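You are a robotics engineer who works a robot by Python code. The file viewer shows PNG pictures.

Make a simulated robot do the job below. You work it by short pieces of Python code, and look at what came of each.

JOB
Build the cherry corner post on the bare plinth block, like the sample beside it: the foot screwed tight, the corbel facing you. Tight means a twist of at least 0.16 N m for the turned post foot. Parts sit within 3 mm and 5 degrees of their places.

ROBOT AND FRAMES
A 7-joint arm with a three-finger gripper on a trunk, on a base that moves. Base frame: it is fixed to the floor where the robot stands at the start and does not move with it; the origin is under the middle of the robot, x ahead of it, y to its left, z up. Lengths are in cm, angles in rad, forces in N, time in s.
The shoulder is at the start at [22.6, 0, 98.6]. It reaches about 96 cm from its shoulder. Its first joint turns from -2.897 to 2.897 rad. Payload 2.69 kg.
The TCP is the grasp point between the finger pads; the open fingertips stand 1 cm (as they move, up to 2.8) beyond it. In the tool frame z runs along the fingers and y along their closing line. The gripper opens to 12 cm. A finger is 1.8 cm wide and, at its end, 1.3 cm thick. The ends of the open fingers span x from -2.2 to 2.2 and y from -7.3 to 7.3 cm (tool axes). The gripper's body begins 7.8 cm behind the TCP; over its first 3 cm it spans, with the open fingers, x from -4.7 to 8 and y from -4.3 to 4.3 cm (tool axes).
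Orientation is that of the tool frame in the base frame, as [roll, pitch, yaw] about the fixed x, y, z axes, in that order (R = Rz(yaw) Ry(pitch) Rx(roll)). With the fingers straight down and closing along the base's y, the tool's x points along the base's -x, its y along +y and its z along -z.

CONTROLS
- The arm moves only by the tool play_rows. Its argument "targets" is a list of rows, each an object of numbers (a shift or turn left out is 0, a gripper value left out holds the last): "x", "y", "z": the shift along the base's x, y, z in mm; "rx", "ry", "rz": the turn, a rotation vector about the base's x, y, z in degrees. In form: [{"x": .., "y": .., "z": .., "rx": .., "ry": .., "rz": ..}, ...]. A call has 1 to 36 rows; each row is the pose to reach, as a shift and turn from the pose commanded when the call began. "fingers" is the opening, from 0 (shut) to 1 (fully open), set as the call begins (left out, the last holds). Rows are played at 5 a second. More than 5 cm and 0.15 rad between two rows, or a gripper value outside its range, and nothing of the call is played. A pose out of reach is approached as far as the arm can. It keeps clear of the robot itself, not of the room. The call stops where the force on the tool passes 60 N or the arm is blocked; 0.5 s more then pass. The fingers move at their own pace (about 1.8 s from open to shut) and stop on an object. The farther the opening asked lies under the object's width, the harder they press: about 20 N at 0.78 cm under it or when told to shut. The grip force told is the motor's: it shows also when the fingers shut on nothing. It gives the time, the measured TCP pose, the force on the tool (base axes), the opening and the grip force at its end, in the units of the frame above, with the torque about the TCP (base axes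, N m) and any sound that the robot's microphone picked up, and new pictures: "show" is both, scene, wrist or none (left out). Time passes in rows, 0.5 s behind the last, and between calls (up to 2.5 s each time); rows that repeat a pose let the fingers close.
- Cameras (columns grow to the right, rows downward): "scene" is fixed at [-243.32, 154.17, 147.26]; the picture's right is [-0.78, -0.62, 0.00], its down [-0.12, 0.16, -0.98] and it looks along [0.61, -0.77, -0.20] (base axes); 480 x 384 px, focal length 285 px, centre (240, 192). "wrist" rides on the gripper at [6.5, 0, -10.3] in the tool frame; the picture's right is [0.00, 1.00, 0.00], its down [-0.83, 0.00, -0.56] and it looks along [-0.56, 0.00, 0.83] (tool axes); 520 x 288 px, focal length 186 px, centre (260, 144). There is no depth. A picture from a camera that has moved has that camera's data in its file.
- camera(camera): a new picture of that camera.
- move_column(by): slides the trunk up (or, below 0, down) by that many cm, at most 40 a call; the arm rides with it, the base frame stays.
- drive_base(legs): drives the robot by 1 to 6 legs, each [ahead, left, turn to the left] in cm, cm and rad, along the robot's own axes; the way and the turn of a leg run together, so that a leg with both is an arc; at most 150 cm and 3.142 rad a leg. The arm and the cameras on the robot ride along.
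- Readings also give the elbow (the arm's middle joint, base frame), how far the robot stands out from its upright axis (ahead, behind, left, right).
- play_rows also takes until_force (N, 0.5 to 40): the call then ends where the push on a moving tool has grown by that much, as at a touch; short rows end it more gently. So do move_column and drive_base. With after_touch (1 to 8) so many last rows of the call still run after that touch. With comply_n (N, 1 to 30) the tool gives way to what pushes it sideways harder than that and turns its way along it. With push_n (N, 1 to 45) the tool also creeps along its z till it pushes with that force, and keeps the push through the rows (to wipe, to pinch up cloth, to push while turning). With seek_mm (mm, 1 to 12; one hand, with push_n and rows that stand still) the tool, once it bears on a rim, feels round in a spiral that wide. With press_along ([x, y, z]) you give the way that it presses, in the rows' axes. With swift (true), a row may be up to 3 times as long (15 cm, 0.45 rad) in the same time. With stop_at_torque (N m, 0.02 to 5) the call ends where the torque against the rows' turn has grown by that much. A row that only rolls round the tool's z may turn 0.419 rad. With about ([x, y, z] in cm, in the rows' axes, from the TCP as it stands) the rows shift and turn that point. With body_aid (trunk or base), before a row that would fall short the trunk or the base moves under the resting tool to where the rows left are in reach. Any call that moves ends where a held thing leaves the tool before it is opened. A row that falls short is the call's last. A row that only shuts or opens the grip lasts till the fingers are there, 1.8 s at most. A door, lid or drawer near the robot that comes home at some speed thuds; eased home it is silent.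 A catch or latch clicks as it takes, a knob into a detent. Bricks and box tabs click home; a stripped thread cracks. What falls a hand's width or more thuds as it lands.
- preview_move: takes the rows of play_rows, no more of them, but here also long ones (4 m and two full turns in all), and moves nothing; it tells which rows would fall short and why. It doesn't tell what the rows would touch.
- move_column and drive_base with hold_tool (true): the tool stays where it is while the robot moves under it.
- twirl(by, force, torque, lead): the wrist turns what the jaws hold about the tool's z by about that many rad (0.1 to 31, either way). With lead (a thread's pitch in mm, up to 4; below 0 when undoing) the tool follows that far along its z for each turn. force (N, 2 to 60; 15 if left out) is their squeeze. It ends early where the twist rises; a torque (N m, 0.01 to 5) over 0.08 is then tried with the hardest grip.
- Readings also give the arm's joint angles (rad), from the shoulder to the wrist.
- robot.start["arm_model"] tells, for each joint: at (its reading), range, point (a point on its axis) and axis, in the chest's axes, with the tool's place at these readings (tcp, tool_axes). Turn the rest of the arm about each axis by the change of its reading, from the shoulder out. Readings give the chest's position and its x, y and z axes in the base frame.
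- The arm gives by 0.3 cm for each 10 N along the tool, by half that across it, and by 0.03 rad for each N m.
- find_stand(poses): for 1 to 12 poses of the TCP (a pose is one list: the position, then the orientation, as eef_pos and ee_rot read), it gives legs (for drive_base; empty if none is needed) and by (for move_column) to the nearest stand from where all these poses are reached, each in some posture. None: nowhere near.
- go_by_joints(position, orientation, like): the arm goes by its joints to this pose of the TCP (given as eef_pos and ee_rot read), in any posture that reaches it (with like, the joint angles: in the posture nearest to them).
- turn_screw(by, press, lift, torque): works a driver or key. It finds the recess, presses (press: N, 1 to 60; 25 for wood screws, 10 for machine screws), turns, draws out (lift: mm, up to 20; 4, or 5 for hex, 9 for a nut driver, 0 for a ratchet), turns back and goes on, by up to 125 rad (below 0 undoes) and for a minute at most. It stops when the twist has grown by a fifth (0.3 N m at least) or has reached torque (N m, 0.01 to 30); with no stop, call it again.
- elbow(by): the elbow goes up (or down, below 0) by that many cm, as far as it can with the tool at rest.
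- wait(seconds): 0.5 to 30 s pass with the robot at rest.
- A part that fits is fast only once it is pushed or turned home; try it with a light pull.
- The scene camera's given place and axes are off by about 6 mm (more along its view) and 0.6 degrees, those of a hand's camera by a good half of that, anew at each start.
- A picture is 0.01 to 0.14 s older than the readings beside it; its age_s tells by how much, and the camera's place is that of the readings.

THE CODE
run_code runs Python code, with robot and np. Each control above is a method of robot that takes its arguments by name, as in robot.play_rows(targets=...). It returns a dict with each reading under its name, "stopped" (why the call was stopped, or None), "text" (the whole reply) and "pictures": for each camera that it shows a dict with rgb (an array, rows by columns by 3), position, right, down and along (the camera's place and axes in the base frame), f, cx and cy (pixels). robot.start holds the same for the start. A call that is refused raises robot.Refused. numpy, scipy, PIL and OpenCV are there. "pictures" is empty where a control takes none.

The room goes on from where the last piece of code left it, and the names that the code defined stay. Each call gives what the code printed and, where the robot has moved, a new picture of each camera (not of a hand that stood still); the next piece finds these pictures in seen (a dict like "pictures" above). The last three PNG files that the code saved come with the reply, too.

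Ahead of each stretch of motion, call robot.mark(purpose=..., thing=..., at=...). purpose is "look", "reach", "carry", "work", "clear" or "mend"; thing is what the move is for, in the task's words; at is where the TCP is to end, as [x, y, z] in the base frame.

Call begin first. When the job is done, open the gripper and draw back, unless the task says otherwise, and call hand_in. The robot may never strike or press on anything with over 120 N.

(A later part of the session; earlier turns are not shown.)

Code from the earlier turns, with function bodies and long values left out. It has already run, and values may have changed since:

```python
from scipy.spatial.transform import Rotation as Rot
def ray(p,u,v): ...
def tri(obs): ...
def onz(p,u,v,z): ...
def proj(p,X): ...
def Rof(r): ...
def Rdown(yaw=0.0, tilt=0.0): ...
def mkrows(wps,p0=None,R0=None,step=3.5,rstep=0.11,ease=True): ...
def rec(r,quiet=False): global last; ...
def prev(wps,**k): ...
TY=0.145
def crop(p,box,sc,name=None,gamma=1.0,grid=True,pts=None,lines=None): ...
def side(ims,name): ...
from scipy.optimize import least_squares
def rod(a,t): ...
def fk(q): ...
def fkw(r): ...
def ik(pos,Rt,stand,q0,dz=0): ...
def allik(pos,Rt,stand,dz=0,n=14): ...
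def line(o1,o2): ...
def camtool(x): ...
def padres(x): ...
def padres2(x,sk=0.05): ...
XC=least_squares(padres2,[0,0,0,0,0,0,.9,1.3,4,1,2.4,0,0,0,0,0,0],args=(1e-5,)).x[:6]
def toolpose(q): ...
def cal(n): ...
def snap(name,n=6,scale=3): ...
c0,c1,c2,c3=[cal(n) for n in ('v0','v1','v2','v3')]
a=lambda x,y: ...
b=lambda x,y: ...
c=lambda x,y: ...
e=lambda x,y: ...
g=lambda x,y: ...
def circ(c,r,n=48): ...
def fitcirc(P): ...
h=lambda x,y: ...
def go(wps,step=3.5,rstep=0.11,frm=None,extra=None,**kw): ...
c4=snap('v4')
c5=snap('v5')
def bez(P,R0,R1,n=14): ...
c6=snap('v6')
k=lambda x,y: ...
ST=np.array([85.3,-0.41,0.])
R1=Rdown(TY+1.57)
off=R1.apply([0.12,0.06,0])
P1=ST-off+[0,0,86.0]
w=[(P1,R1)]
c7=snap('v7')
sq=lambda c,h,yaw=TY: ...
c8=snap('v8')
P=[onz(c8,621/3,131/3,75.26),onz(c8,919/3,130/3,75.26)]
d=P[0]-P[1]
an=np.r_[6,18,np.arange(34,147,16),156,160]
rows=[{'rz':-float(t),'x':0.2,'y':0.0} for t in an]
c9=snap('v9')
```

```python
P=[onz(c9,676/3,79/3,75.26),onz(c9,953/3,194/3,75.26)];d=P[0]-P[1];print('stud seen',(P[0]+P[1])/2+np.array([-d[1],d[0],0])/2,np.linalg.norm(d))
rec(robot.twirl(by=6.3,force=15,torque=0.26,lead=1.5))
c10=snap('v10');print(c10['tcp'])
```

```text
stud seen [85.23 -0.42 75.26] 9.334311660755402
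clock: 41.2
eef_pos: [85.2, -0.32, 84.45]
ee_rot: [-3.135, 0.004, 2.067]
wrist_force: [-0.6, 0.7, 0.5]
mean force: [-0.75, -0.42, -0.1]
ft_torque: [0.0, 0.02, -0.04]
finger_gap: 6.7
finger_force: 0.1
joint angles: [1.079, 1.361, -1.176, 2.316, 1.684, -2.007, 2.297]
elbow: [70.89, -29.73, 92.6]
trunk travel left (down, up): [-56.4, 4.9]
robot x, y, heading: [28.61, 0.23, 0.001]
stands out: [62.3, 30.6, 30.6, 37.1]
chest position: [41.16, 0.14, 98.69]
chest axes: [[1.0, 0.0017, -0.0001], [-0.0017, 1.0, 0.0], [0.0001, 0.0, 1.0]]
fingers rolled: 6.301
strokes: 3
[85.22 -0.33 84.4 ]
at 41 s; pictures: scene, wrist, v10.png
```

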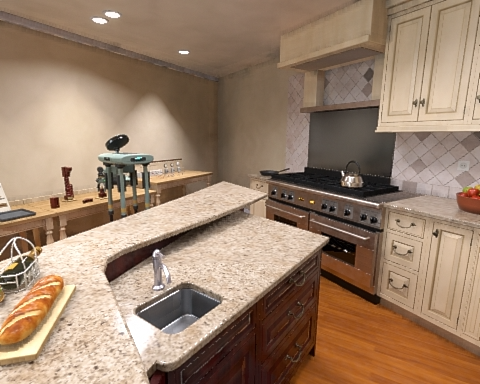

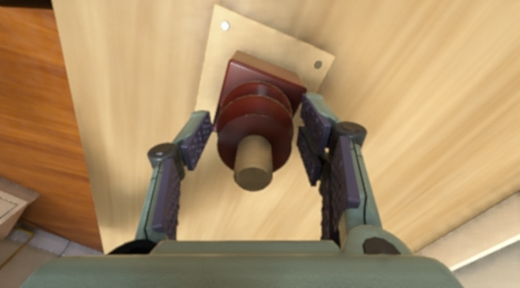

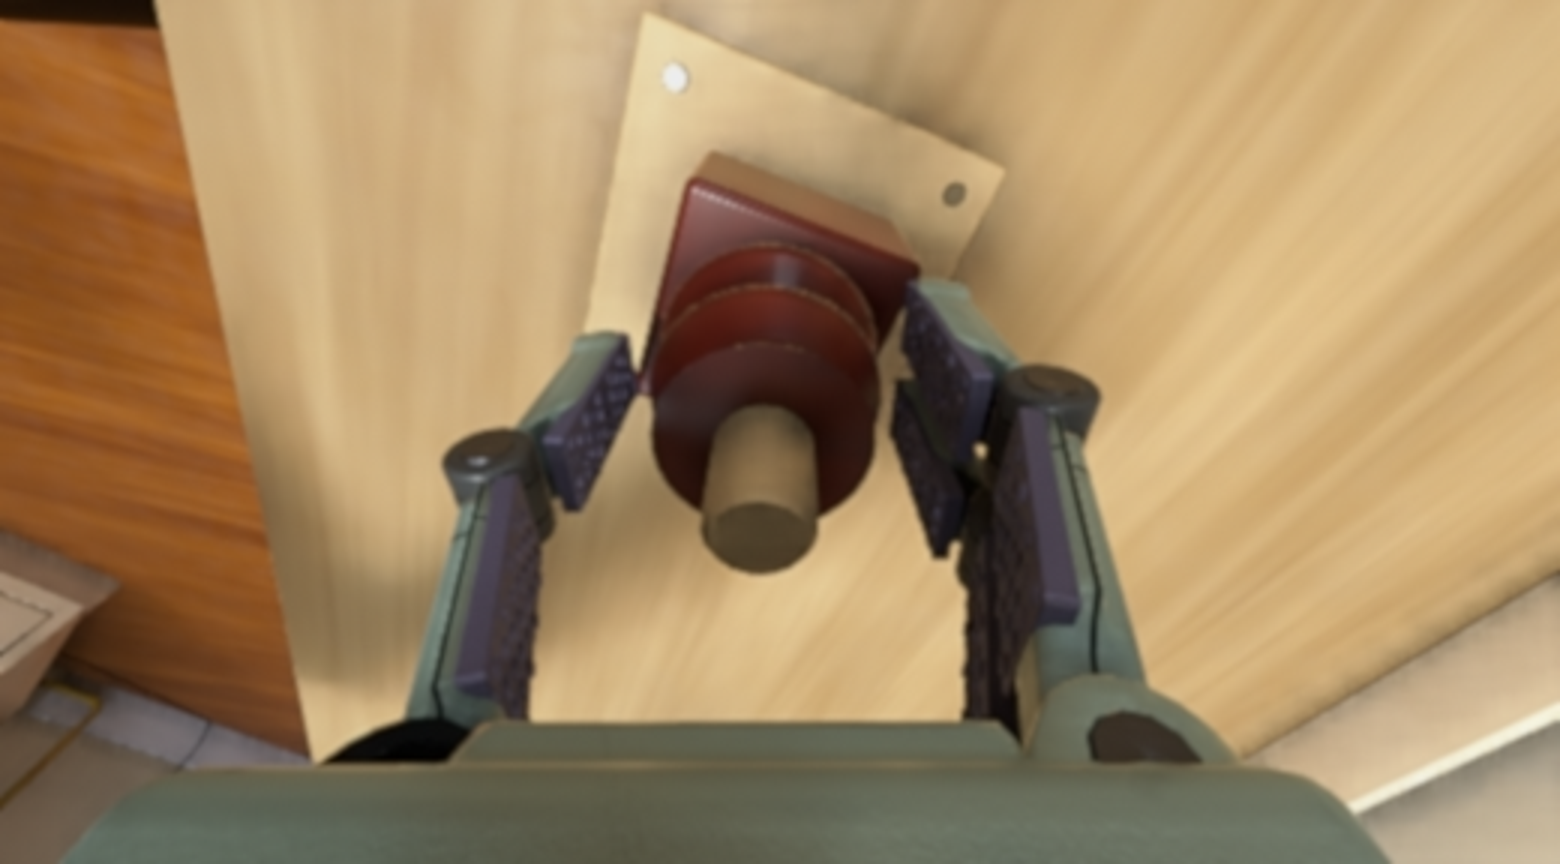

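```python
import cv2
from scipy.ndimage import map_coordinates
def edgepts(p,poly2d,rad=2.5,minG=2.0):
    # poly2d: sampled points along an edge; returns refined points and normals
    img=np.asarray(p['rgb'],float);poly2d=np.asarray(poly2d);tg=np.gradient(poly2d,axis=0);tg/=np.linalg.norm(tg,axis=1)[:,None];nr=np.c_[-tg[:,1],tg[:,0]]
    ss=np.arange(-rad,rad+1e-6,0.1);out=[]
    for i,(q,n,t) in enumerate(zip(poly2d,nr,tg)):
        if not(2<q[0]<518 and 2<q[1]<286):continue
        pr=0
        for dt in (-0.7,0,0.7):
            xy=q+dt*t+ss[:,None]*n-0.5
            pr=pr+np.stack([map_coordinates(p['_sp'][ch],[xy[:,1],xy[:,0]],order=3,prefilter=False) for ch in range(3)],1)/3
        G=np.linalg.norm(np.gradient(pr,0.1,axis=0),axis=1);j=G.argmax()
        if 0<j<len(ss)-1 and G[j]>minG: out.append((i,q+ss[j]*n,n,G[j]))
    return out
from scipy.ndimage import spline_filter
def fitedges(p,model,x0,sig,rads=(3,2,1.5),minG=2.0,verbose=True):
    # p: picture or list; model(x)-> list of (picture index, Nx3 points)
    ps=p if isinstance(p,list) else [p]
    for q in ps:
        if '_sp' not in q:q['_sp']=[spline_filter(np.asarray(q['rgb'],float)[:,:,ch]) for ch in range(3)]
    x=np.array(x0,float);x0=x.copy();sig=np.array(sig,float)
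    for rad in rads:
        E=[edgepts(ps[j],proj(ps[j],L),rad,minG) for j,L in model(x)]
        def res(x):
            o=[]
            for (j,L),es in zip(model(x),E):
                if es:
                    uv=proj(ps[j],L)
                    o+=[(uv[i]-q)@n/0.4 for i,q,n,G in es]
            return np.r_[o,(x-x0)/sig]
        sol=least_squares(res,x,loss='soft_l1');x=sol.x
    if verbose:
        r=sol.fun[:-len(x)]*0.4;print('fit',x.round(3),'+-',np.sqrt(np.diag(np.linalg.inv(sol.jac.T@sol.jac))).round(3),'n',len(r),'mad',np.median(np.abs(r)).round(2))
    return x
seg=lambda A,B,n=12,a=0.1,b=0.9:np.array(A)+np.linspace(a,b,n)[:,None]*(np.array(B)-np.array(A))
def arc(c,r,a0,a1,n=20):
    t=np.linspace(a0,a1,n);return np.array(c)+r*np.c_[np.cos(t),np.sin(t),0*t]
def intool(cn):
    q=camtool(XC);q['rgb']=cn['rgb'];return q
for cn in (c5,c6,c8,c9,c10):
    x=fitedges(intool(cn),lambda x:[(0,arc(x[:3],2.23,1.6,2.5)),(0,arc(x[:3],2.23,-2.5,-1.6)),(0,arc(x[:3]+[0,0,-2.3],0.92,1.6,4.7))],[0.13,0.06,-1.2],[1,1,1])
    print('   world',cn['tcp']+cn['R'].apply(x))
def cen(cn,u,v,r=6):
    im=cn['rgb'];u0,v0=int(u),int(v);a=im[v0-r:v0+r+1,u0-r:u0+r+1];bg=np.median(np.r_[a[0],a[-1],a[:,0],a[:,-1]],0);w=np.linalg.norm(a-bg,axis=2);w=np.clip(w-w.max()*0.3,0,None)
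    yy,xx=np.mgrid[v0-r:v0+r+1,u0-r:u0+r+1];return np.array([(w*xx).sum(),(w*yy).sum()])/w.sum()+0.5
for cn in (c9,c10):
    print(np.linalg.norm(cen(cn,225.3,26.2)-cen(cn,317.8,64.5)))
```

```text
fit [ 0.23  0.08 -1.36] +- [0.05 0.01 0.04] n 48 mad 0.12
   world [120.27  11.68  79.23]
fit [ 0.2   0.07 -1.32] +- [0.05 0.01 0.05] n 50 mad 0.26
   world [85.56 -0.3  95.25]
fit [ 0.15  0.08 -1.27] +- [0.06 0.01 0.05] n 56 mad 0.39
   world [85.29 -0.67 85.9 ]
fit [ 0.17  0.08 -1.29] +- [0.06 0.01 0.05] n 51 mad 0.37
   world [85.17 -0.23 85.89]
fit [ 0.06  0.02 -1.17] +- [0.05 0.01 0.04] n 51 mad 0.18
   world [85.22 -0.26 85.56]
99.94808096259153
100.85208927971063
at 41 s; pictures: none, as the robot has not moved
```

```python
rec(robot.twirl(by=30,force=15,torque=0.26,lead=2.0))
c11=snap('v11');print(c11['tcp'])
def footfit(cn):
    x=fitedges(intool(cn),lambda x:[(0,arc(x[:3],2.23,1.6,2.5)),(0,arc(x[:3],2.23,-2.5,-1.6)),(0,arc(x[:3]+[0,0,-2.3],0.92,1.6,4.7))],[0.1,0.03,-1.2],[1,1,1],rads=(5,3,2))
    print('   world',cn['tcp']+cn['R'].apply(x))
footfit(c11)
```

```text
clock: 81.2
eef_pos: [85.26, -0.43, 84.2]
ee_rot: [-3.133, -0.01, 2.791]
wrist_force: [-0.5, -0.7, -0.1]
mean force: [0.04, 0.13, 0.03]
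ft_torque: [0.01, 0.03, 0.0]
finger_gap: 6.7
finger_force: 0.0
joint angles: [1.08, 1.365, -1.183, 2.309, 1.689, -2.002, 1.567]
elbow: [70.79, -29.65, 92.45]
trunk travel left (down, up): [-56.4, 4.9]
robot x, y, heading: [28.61, 0.23, 0.001]
stands out: [61.8, 30.6, 30.6, 37.1]
chest position: [41.15, 0.14, 98.69]
chest axes: [[1.0, 0.0017, 0.0], [-0.0017, 1.0, 0.0], [0.0, 0.0, 1.0]]
fingers rolled: 15.411
strokes: 7
stopped: the twist at the wrist rose to the torque asked for
[85.26 -0.43 84.2 ]
fit [ 0.05 -0.02 -0.99] +- [0.05 0.01 0.04] n 59 mad 0.38
   world [85.22 -0.43 85.19]
at 81 s; pictures: scene, wrist, v11.png
```

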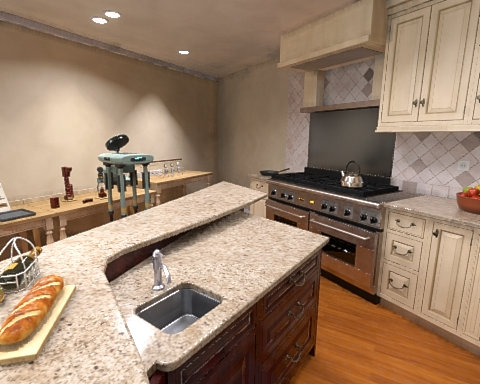

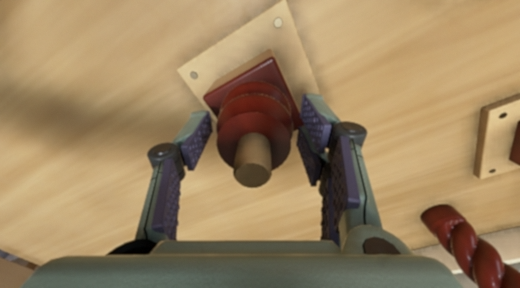

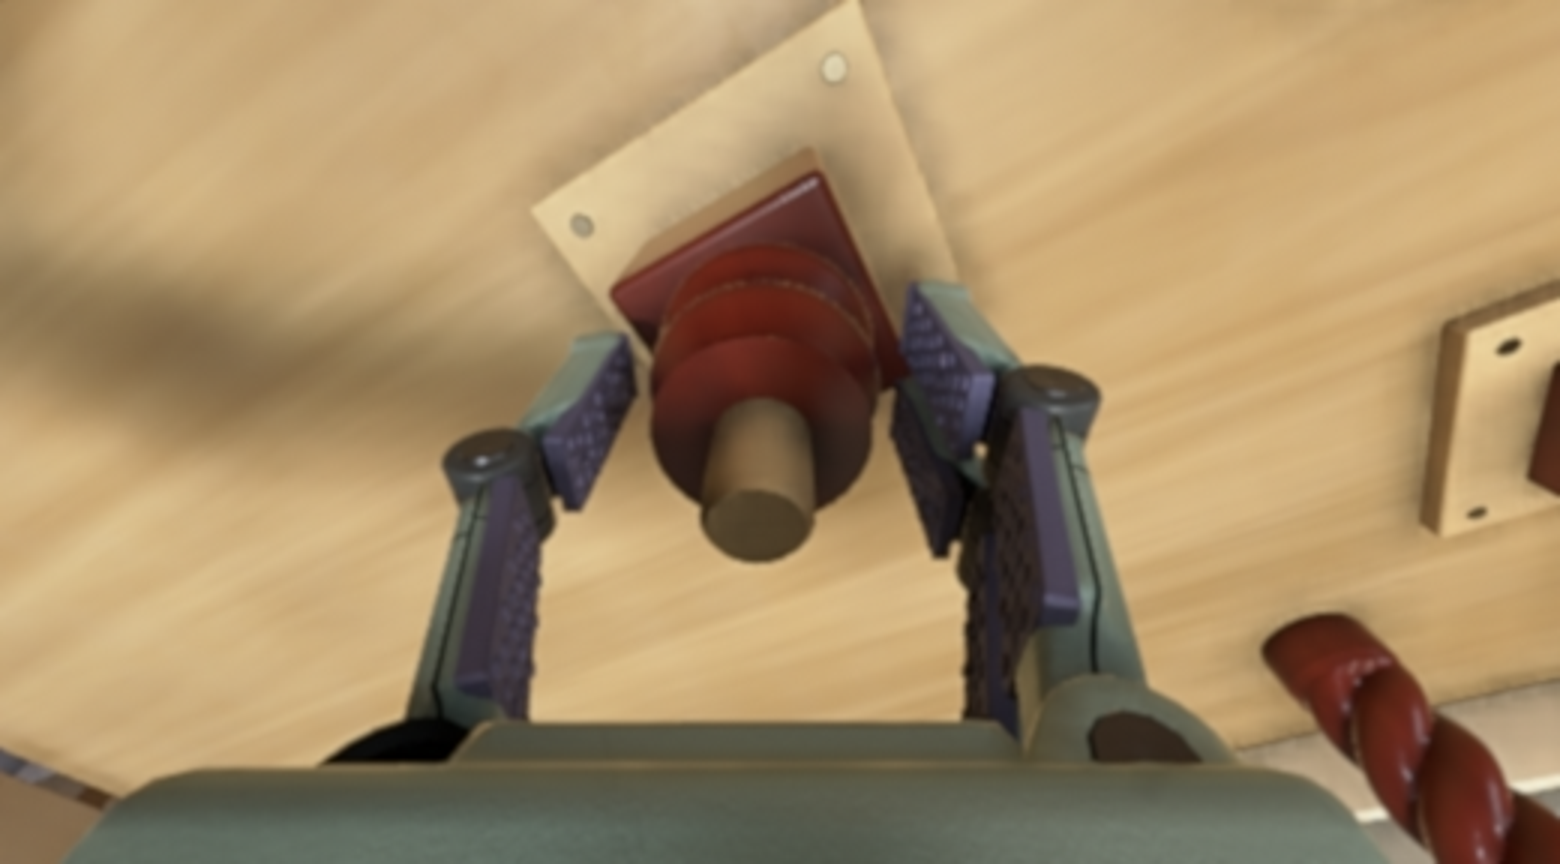

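```python
def vz(cn,u,v,xy):
    o,d=ray(cn,u,v);t=(np.array(xy[:2])-o[:2])@d[:2]/(d[:2]@d[:2]);return o+t*d
A=onz(c11,1443/3,537/3,75.22);print(A,vz(c11,1420/3,522/3,A))
print('corbel low corner',tri([a(880,176),c(915,166),(c6,380.2,15)]),tri([a(980,262),c(926,236),(c6,396.6,14.8)]),tri([a(1057,364),c(1069,432),(c6,412.6,64.8),(c7,797/3,650/3)]))
# plinth top height from all views
cs=[c1,c6,c7,c9,c11]
def plm(x):
    Q=sq([x[0],x[1],x[2]],x[3]);return [(0,seg(Q[2],Q[3])),(0,seg(Q[3],Q[4])),(1,seg(Q[1],Q[2],b=0.6)),(1,seg(Q[0],Q[3],b=0.6)),(2,seg(Q[0],Q[1],b=0.4)),(2,seg(Q[3],Q[2],b=0.4)),(3,seg(Q[1],Q[0],b=0.5)),(4,seg(Q[1],Q[2],b=0.6))]
fitedges(cs,plm,[85.3,-0.41,80.1,3.19],[1,1,1,1])
# shaft: top face and bottom rim
def shm(x):
    return [(0,arc([x[0],x[1],x[2]],x[3],-0.6,0.9)),(0,arc([x[0],x[1],x[2]],x[3],2.0,3.3)),(1,arc([x[0],x[1],x[2]],x[3],-0.9,-0.1)),(1,arc([x[0],x[1],x[2]],x[3],1.0,1.8)),
            (0,arc([x[0],x[1],x[4]],x[5],3.3,5.5)),(1,arc([x[0],x[1],x[4]],x[5],2.4,4.6)),(2,arc([x[0],x[1],x[4]],x[5],3.8,5.8)),(3,arc([x[0],x[1],x[4]],x[5],2.7,4.8)),(4,arc([x[0],x[1],x[4]],x[5],2.7,4.8))]
SH=fitedges([c3,c2,c4,c11,c7],shm,[116.15,21.42,90.05,2.35,74.4,2.4],[1]*6)
side([crop(c3,(310,40,515,185),5,None,0.7,lines=[proj(c3,L) for j,L in shm(SH) if j==0]),crop(c6,(370,150,500,288),5,None,0.7)],'a.png')
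```

```text
[107.31  24.91  75.22] [107.34  24.87  74.15]
corbel low corner (array([76.6 , 14.67, 74.23]), array([0.05, 0.06, 0.02])) (array([76.6 , 14.79, 77.68]), array([0.03, 0.04, 0.05])) (array([81.29, 19.85, 77.65]), array([0.09, 0.06, 0.08, 0.21]))
fit [85.28 -0.42 79.98  3.22] +- [0.01 0.01 0.04 0.01] n 95 mad 0.2
fit [116.2   21.46  90.02   2.37  74.01   2.48] +- [0.01 0.02 0.02 0.01 0.02 0.02] n 179 mad 0.3
at 81 s; pictures: a.png
```

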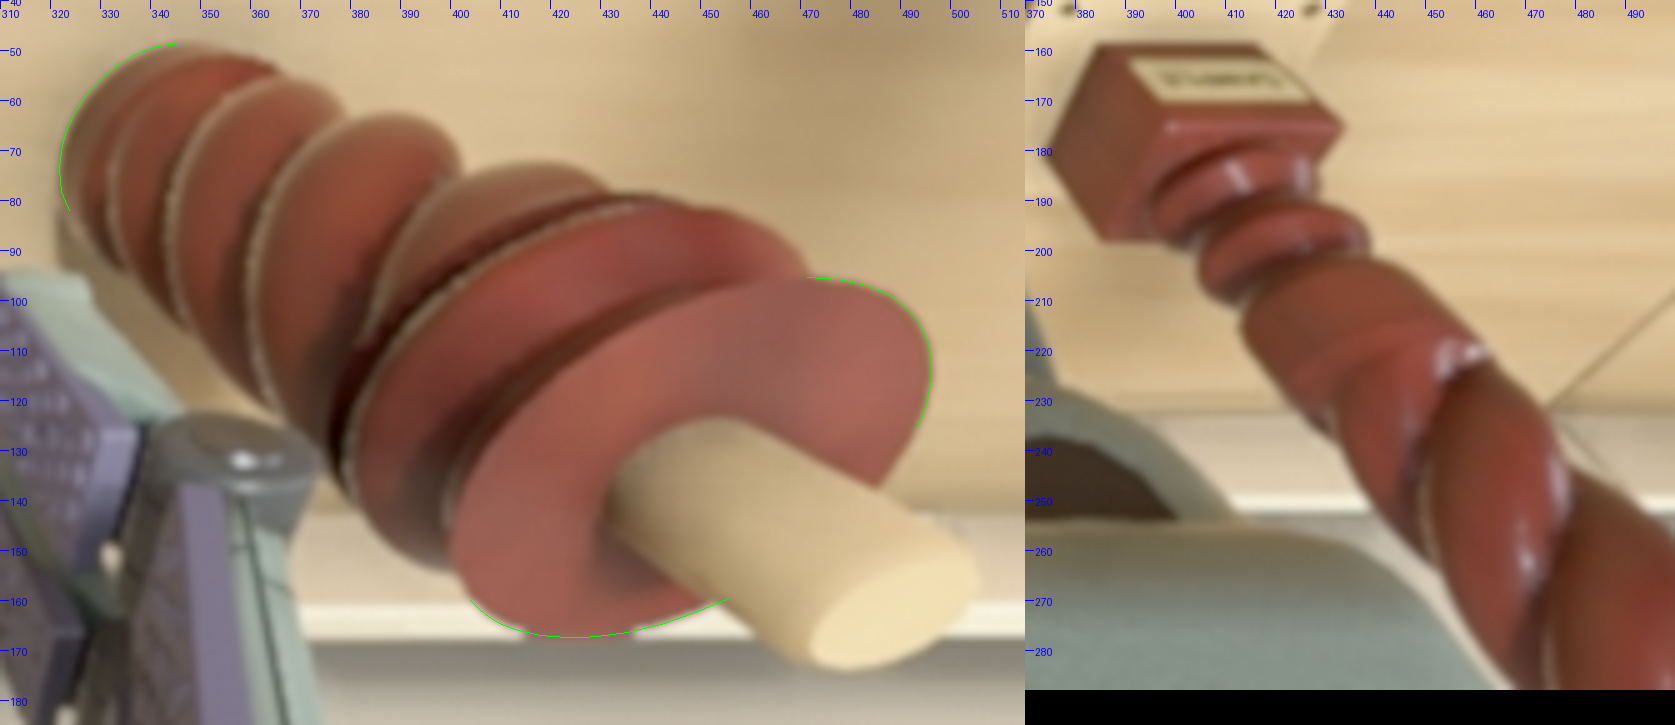

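```python
SY=0.6;dS=np.array([np.cos(SY),np.sin(SY),0]);PS=np.array([116.2,21.46,87.6])
t0=c11['tcp']
robot.mark(purpose='reach',thing='twisted post shaft',at=PS.tolist())
w=[(t0+[0,0,5.5],c11['R'])]+bez([t0+[0,0,5.5],t0+[0,0,12],PS-dS*20+[0,0,6],PS-dS*8+[0,0,2.4]],c11['R'],Rdown(SY))+[(PS,Rdown(SY))]
prev(w,step=2.8)
go(w,step=2.8,frm=c11,fingers=0.68)
c12=snap('v12');print(c12['tcp'])
```

```text
every row is in reach
clock: 85.4
eef_pos: [116.2, 21.54, 87.67]
ee_rot: [3.14, -0.002, -2.54]
wrist_force: [-0.8, 0.9, -0.5]
ft_torque: [-0.05, -0.02, 0.0]
finger_gap: 8.22
finger_force: 0.1
joint angles: [0.059, 1.742, -1.508, 0.742, 1.644, -1.742, 0.094]
elbow: [86.71, 1.41, 104.95]
joints allow a turn about the tool's z of: [2.793, -2.967]
trunk travel left (down, up): [-56.4, 4.9]
robot x, y, heading: [28.61, 0.23, 0.001]
stands out: [92.8, 30.6, 30.6, 30.6]
chest position: [41.07, 0.02, 98.64]
chest axes: [[1.0, 0.0017, -0.0001], [-0.0017, 1.0, 0.0], [0.0001, 0.0, 1.0]]
[116.14  21.53  87.7 ]
at 85 s; pictures: scene, wrist, v12.png
```

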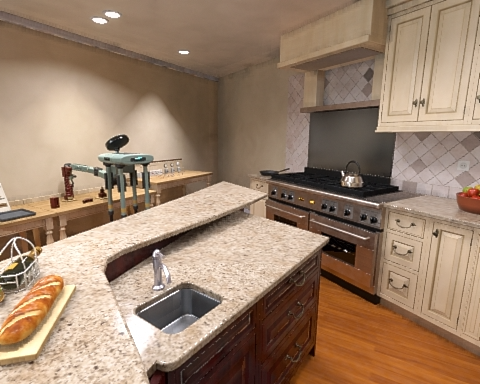

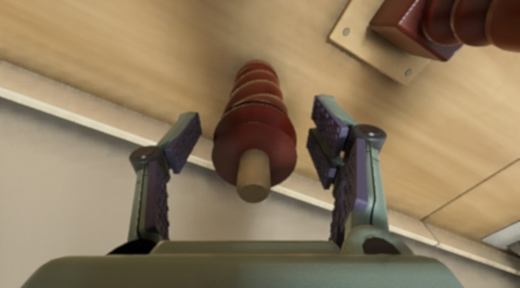

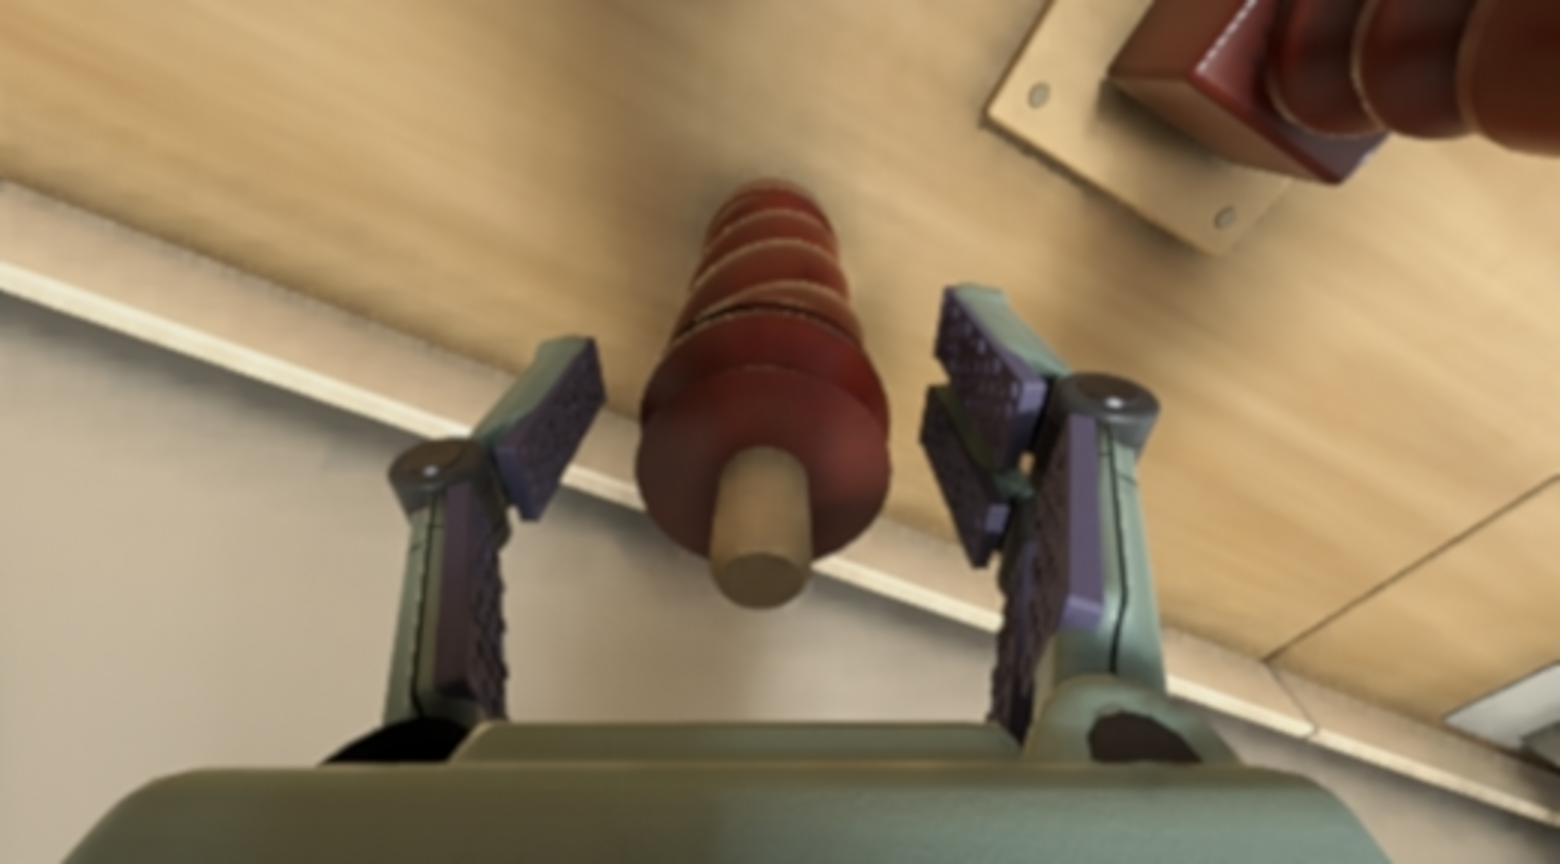

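```python
def shaft_model(x):
    top=np.array(x[:3]);bot=np.array([x[3],x[4],x[2]+16.0])
    return [(0,arc(top,2.37,1.6,2.6)),(0,arc(top,2.37,-2.6,-1.6)),(0,arc(top,2.37,-0.9,0.9)),(0,arc(bot,2.48,-0.7,0.7,12))]
def shaftfit(cn,x0=[0,0,-2.35,0,0],name='a.png'):
    q=intool(cn);x=fitedges(q,shaft_model,x0,[1,1,1,1,1],rads=(4,2,1.5))
    crop(q,(190,40,320,215),6,name,0.7,lines=[proj(q,L) for j,L in shaft_model(x)])
    print('top',cn['tcp']+cn['R'].apply(x[:3]),'bottom',cn['tcp']+cn['R'].apply([x[3],x[4],x[2]+16]))
    return x
xs0=shaftfit(c12)
if np.abs(xs0[:2]).max()<0.22:
    rec(robot.play_rows(targets=[{}],fingers=0.0))
    c13=snap('v13');xs1=shaftfit(c13,xs0,'b.png')
```

```text
fit [ 0.03  0.03 -2.19 -0.31 -0.07] +- [0.01 0.01 0.01 0.02 0.05] n 72 mad 0.21
top [116.11  21.54  89.88] bottom [116.41  21.64  73.88]
clock: 86.8
eef_pos: [116.22, 21.49, 87.71]
ee_rot: [-3.141, 0.0, -2.54]
wrist_force: [0.0, 1.0, 0.2]
mean force: [-0.1, 0.01, 0.18]
ft_torque: [-0.01, -0.03, 0.0]
finger_gap: 5.04
finger_force: 19.7
joint angles: [0.061, 1.742, -1.508, 0.745, 1.641, -1.74, 0.094]
elbow: [86.84, 1.18, 105.23]
joints allow a turn about the tool's z of: [2.793, -2.967]
trunk travel left (down, up): [-56.4, 4.9]
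robot x, y, heading: [28.61, 0.23, 0.001]
stands out: [92.8, 30.6, 30.6, 30.6]
chest position: [41.07, 0.02, 98.64]
chest axes: [[1.0, 0.0017, 0.0], [-0.0017, 1.0, 0.0], [0.0, 0.0, 1.0]]
fit [ 0.05  0.01 -2.18 -0.28 -0.03] +- [0.01 0.01 0.01 0.02 0.04] n 70 mad 0.2
top [116.12  21.43  89.89] bottom [116.42  21.57  73.89]
at 87 s; pictures: scene, wrist, a.png, v13.png, b.png
```

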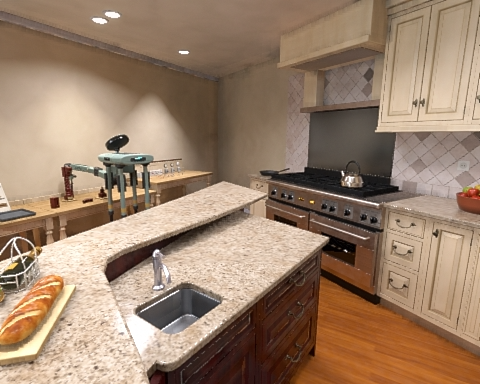

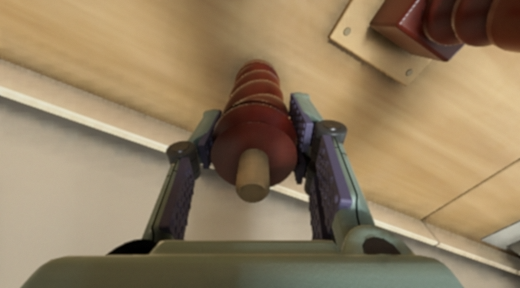

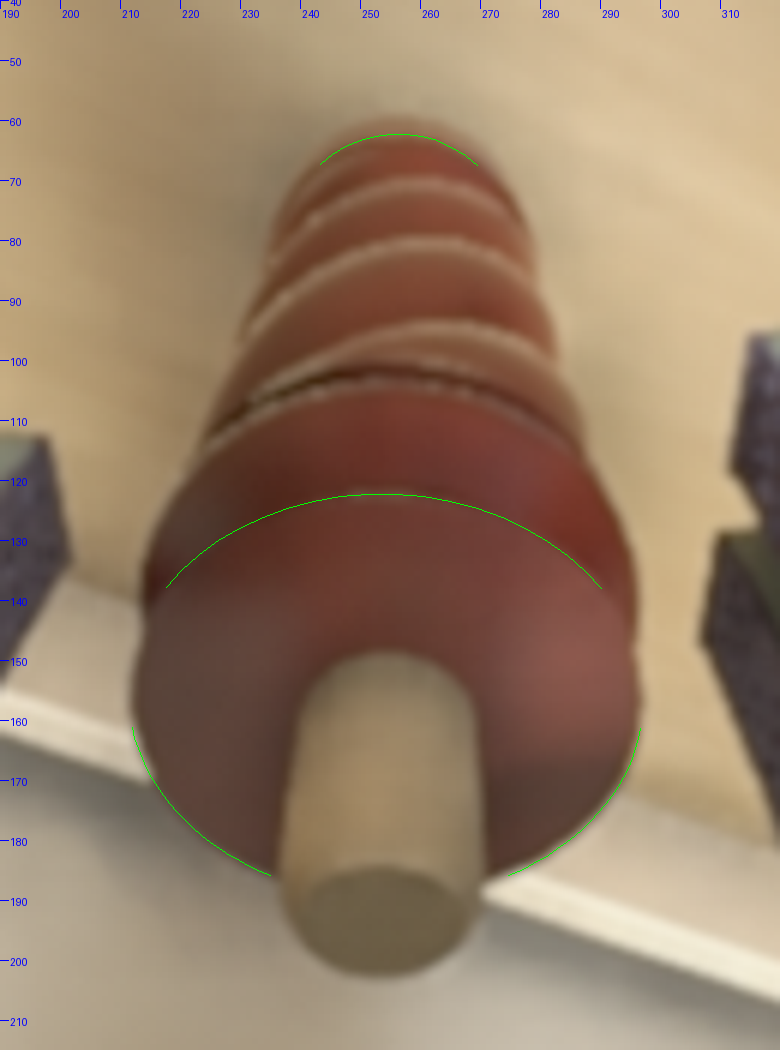

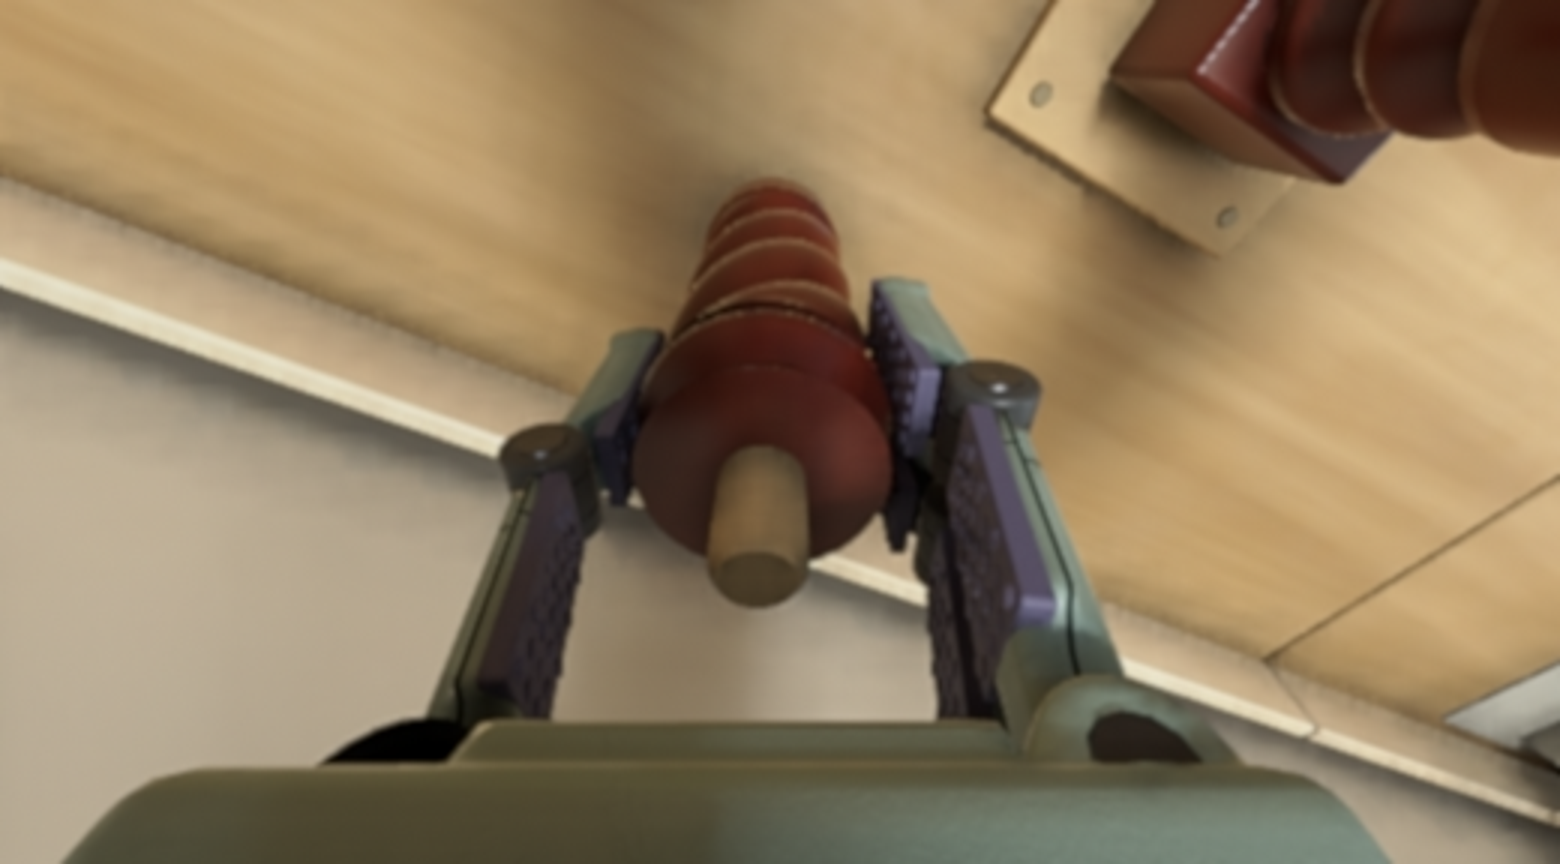

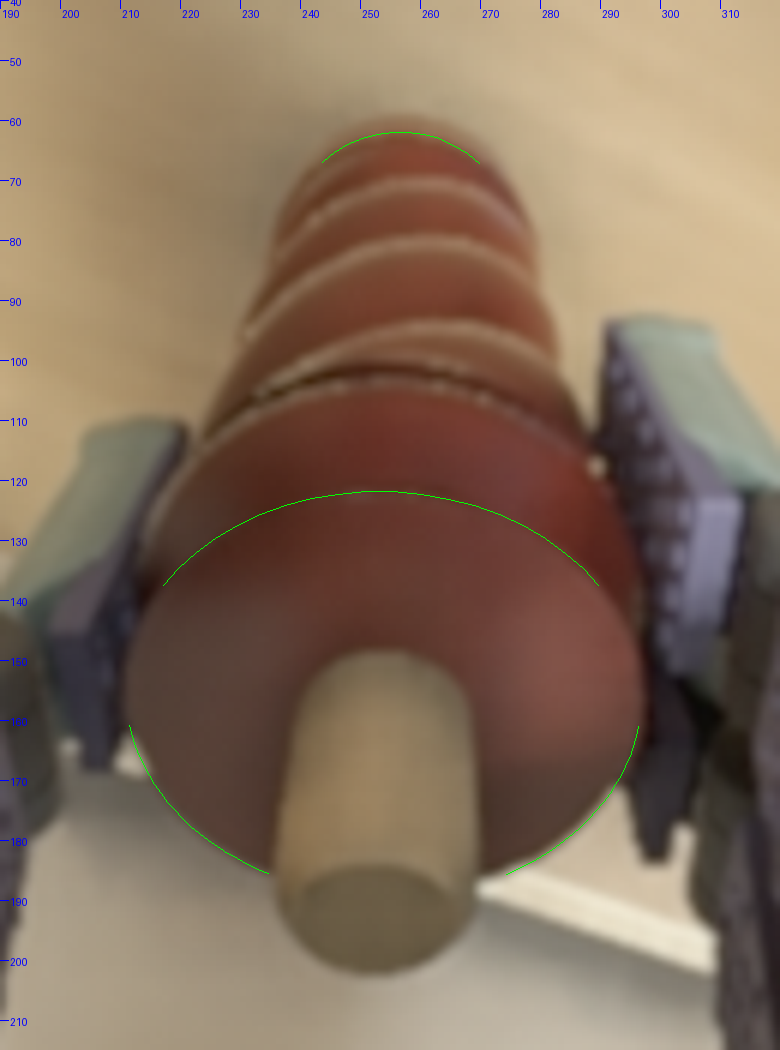

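```python
ST=np.array([85.27,-0.42,0]);t0=c13['tcp']
w=bez([t0,t0+[-1.5,-1.5,12],ST+[8,2,108],ST+[0,0,106],ST+[0,0,102.3]],c13['R'],Rdown(0.385))
prev(w,step=2.6)
robot.mark(purpose='carry',thing='twisted post shaft',at=[85.27,-0.42,98.75])
go(w,step=2.6,frm=c13)
c14=snap('v14');print(c14['tcp'],c14['R'].apply([0,0,13.55]));xs2=shaftfit(c14,xs1,'b.png')
crop(c14,(200,0,315,115),9,'a.png',0.8,lines=[proj(c14,sq(ST+[0,0,79.98],3.22)),proj(c14,circ(ST+[0,0,85.2],2.23)),proj(c14,circ(ST+[0,0,c14['tcp'][2]-13.55],2.48))],pts=proj(c14,sq(ST+[0,0,75.26],4.67)));
```

```text
every row is in reach
clock: 91.2
eef_pos: [85.35, -0.48, 102.34]
ee_rot: [-3.139, -0.005, -2.758]
wrist_force: [-0.7, -1.4, -1.7]
ft_torque: [0.03, -0.02, 0.04]
finger_gap: 5.04
finger_force: 19.3
joint angles: [1.147, 1.918, -0.984, 2.042, 2.173, -1.89, 0.716]
elbow: [67.55, -28.99, 112.71]
joints allow a turn about the tool's z of: [0.698, -3.665]
trunk travel left (down, up): [-56.4, 4.9]
robot x, y, heading: [28.61, 0.23, 0.001]
stands out: [61.8, 30.6, 30.6, 35.7]
chest position: [41.08, 0.03, 98.65]
chest axes: [[1.0, 0.0017, -0.0002], [-0.0017, 1.0, -0.0001], [0.0002, 0.0001, 1.0]]
[ 85.33  -0.5  102.29] [ -0.02  -0.06 -13.55]
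fit [ 0.04  0.02 -2.16 -0.14 -0.37] +- [0.01 0.01 0.01 0.03 0.06] n 70 mad 0.1
top [ 85.29  -0.49 104.45] bottom [85.57 -0.85 88.45]
at 91 s; pictures: scene, wrist, v14.png, b.png, a.png
```

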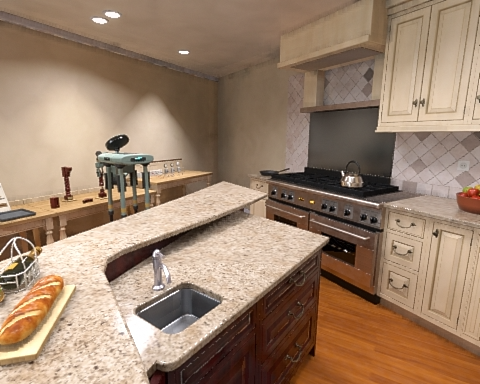

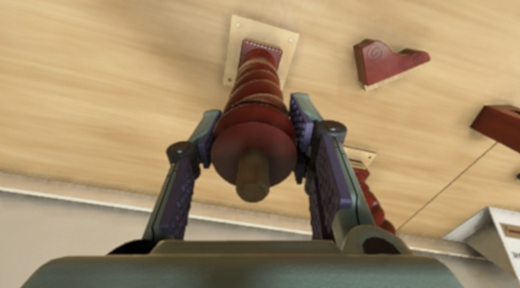

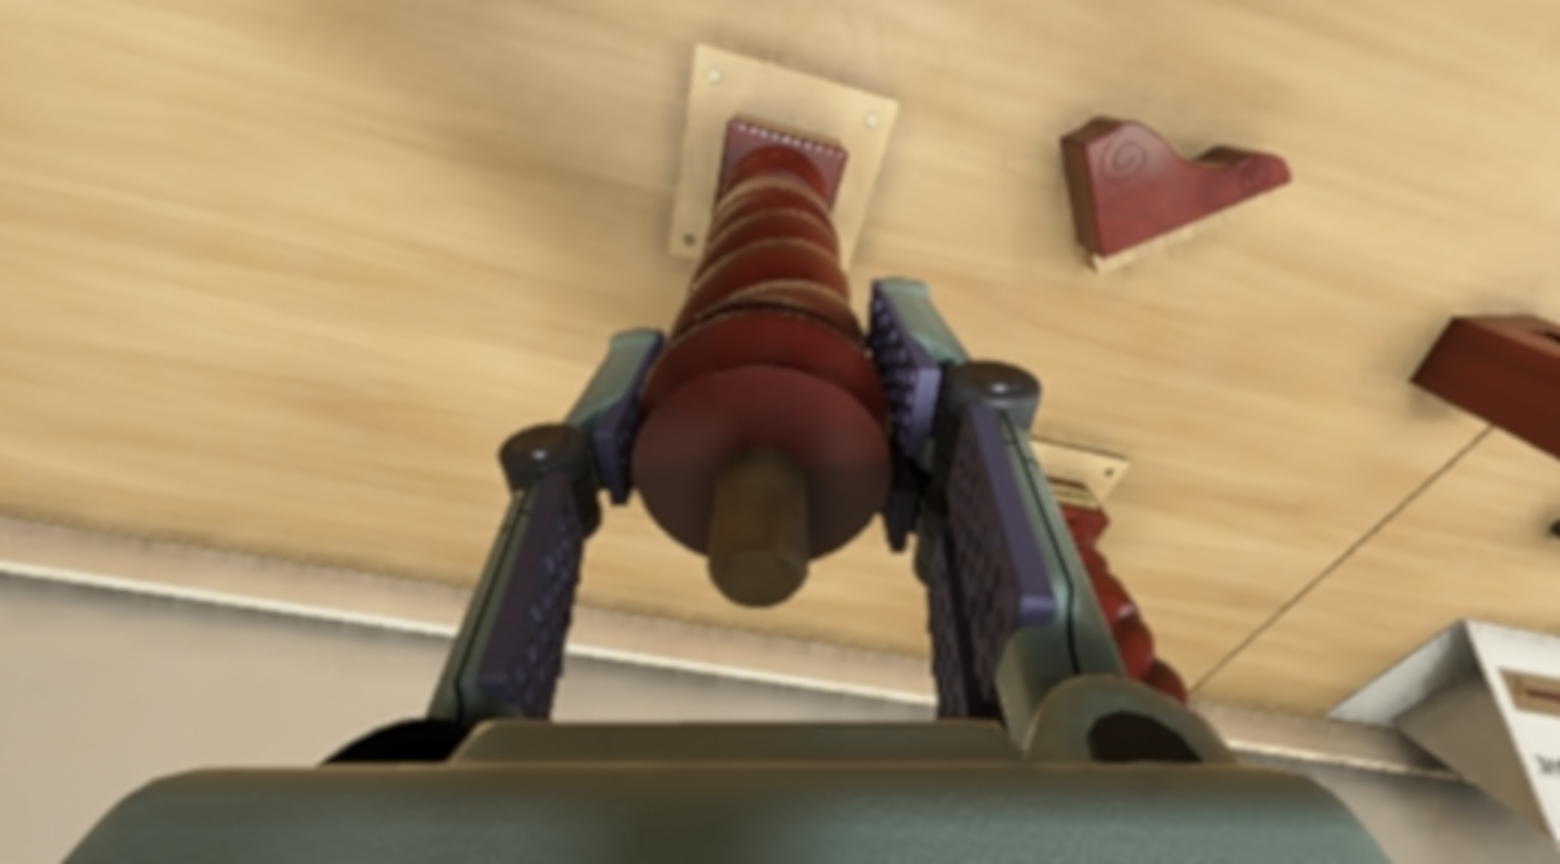

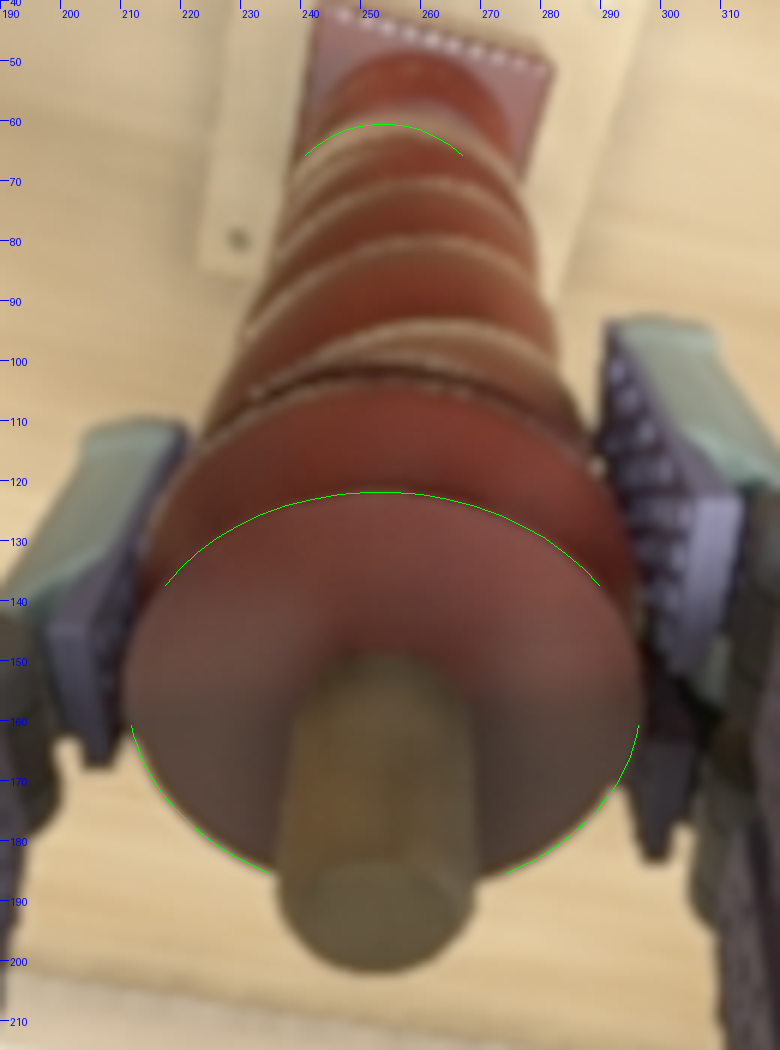

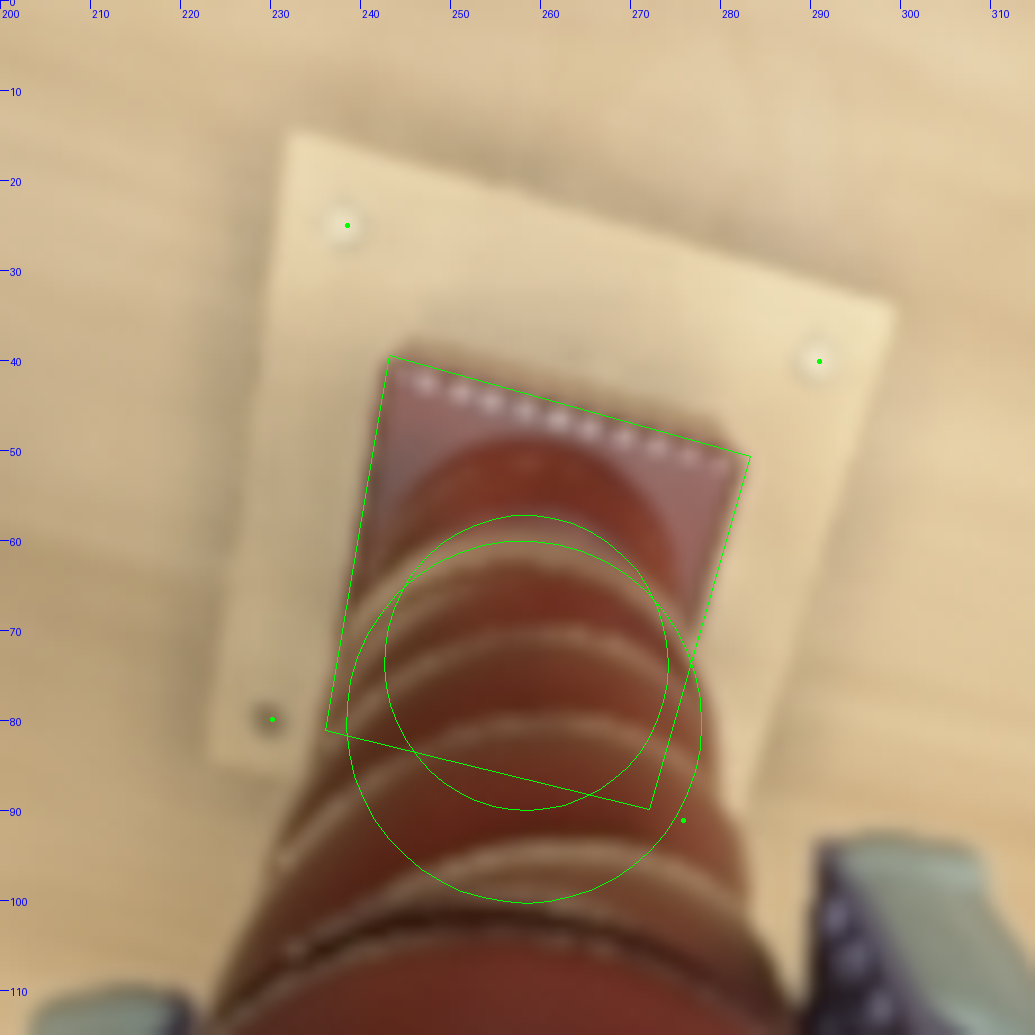

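```python
rows=[{'x':0.3,'y':1.2,'z':-float(z)} for z in np.arange(4,41,3.0)]
rec(robot.play_rows(targets=rows,until_force=6))
c15=snap('v15');print(c15['tcp']);xs3=shaftfit(c15,xs1,'b.png')
```

```text
clock: 94.2
eef_pos: [85.32, -0.29, 99.1]
ee_rot: [-3.138, 0.001, -2.758]
wrist_force: [1.9, -1.6, -1.9]
ft_torque: [-0.17, -0.1, 0.0]
finger_gap: 5.04
finger_force: 20.1
joint angles: [1.154, 1.869, -1.028, 2.11, 2.119, -1.85, 0.737]
elbow: [68.08, -29.49, 111.28]
joints allow a turn about the tool's z of: [0.873, -3.84]
trunk travel left (down, up): [-56.4, 4.9]
robot x, y, heading: [28.61, 0.23, 0.001]
stands out: [61.7, 30.6, 30.6, 36.3]
chest position: [41.07, 0.02, 98.64]
chest axes: [[1.0, 0.0018, 0.0], [-0.0018, 1.0, 0.0001], [0.0, -0.0001, 1.0]]
stopped in row 13: the force on the tool changed by as much as was asked; the commanded pose now lies on the row's line, as far along as the tool got
[85.27 -0.34 99.06]
fit [-0.07  0.02 -2.11  0.01 -0.38] +- [0.01 0.01 0.01 0.03 0.05] n 67 mad 0.11
top [ 85.32  -0.29 101.17] bottom [85.46 -0.75 85.17]
at 94 s; pictures: scene, wrist, v15.png, b.png
```

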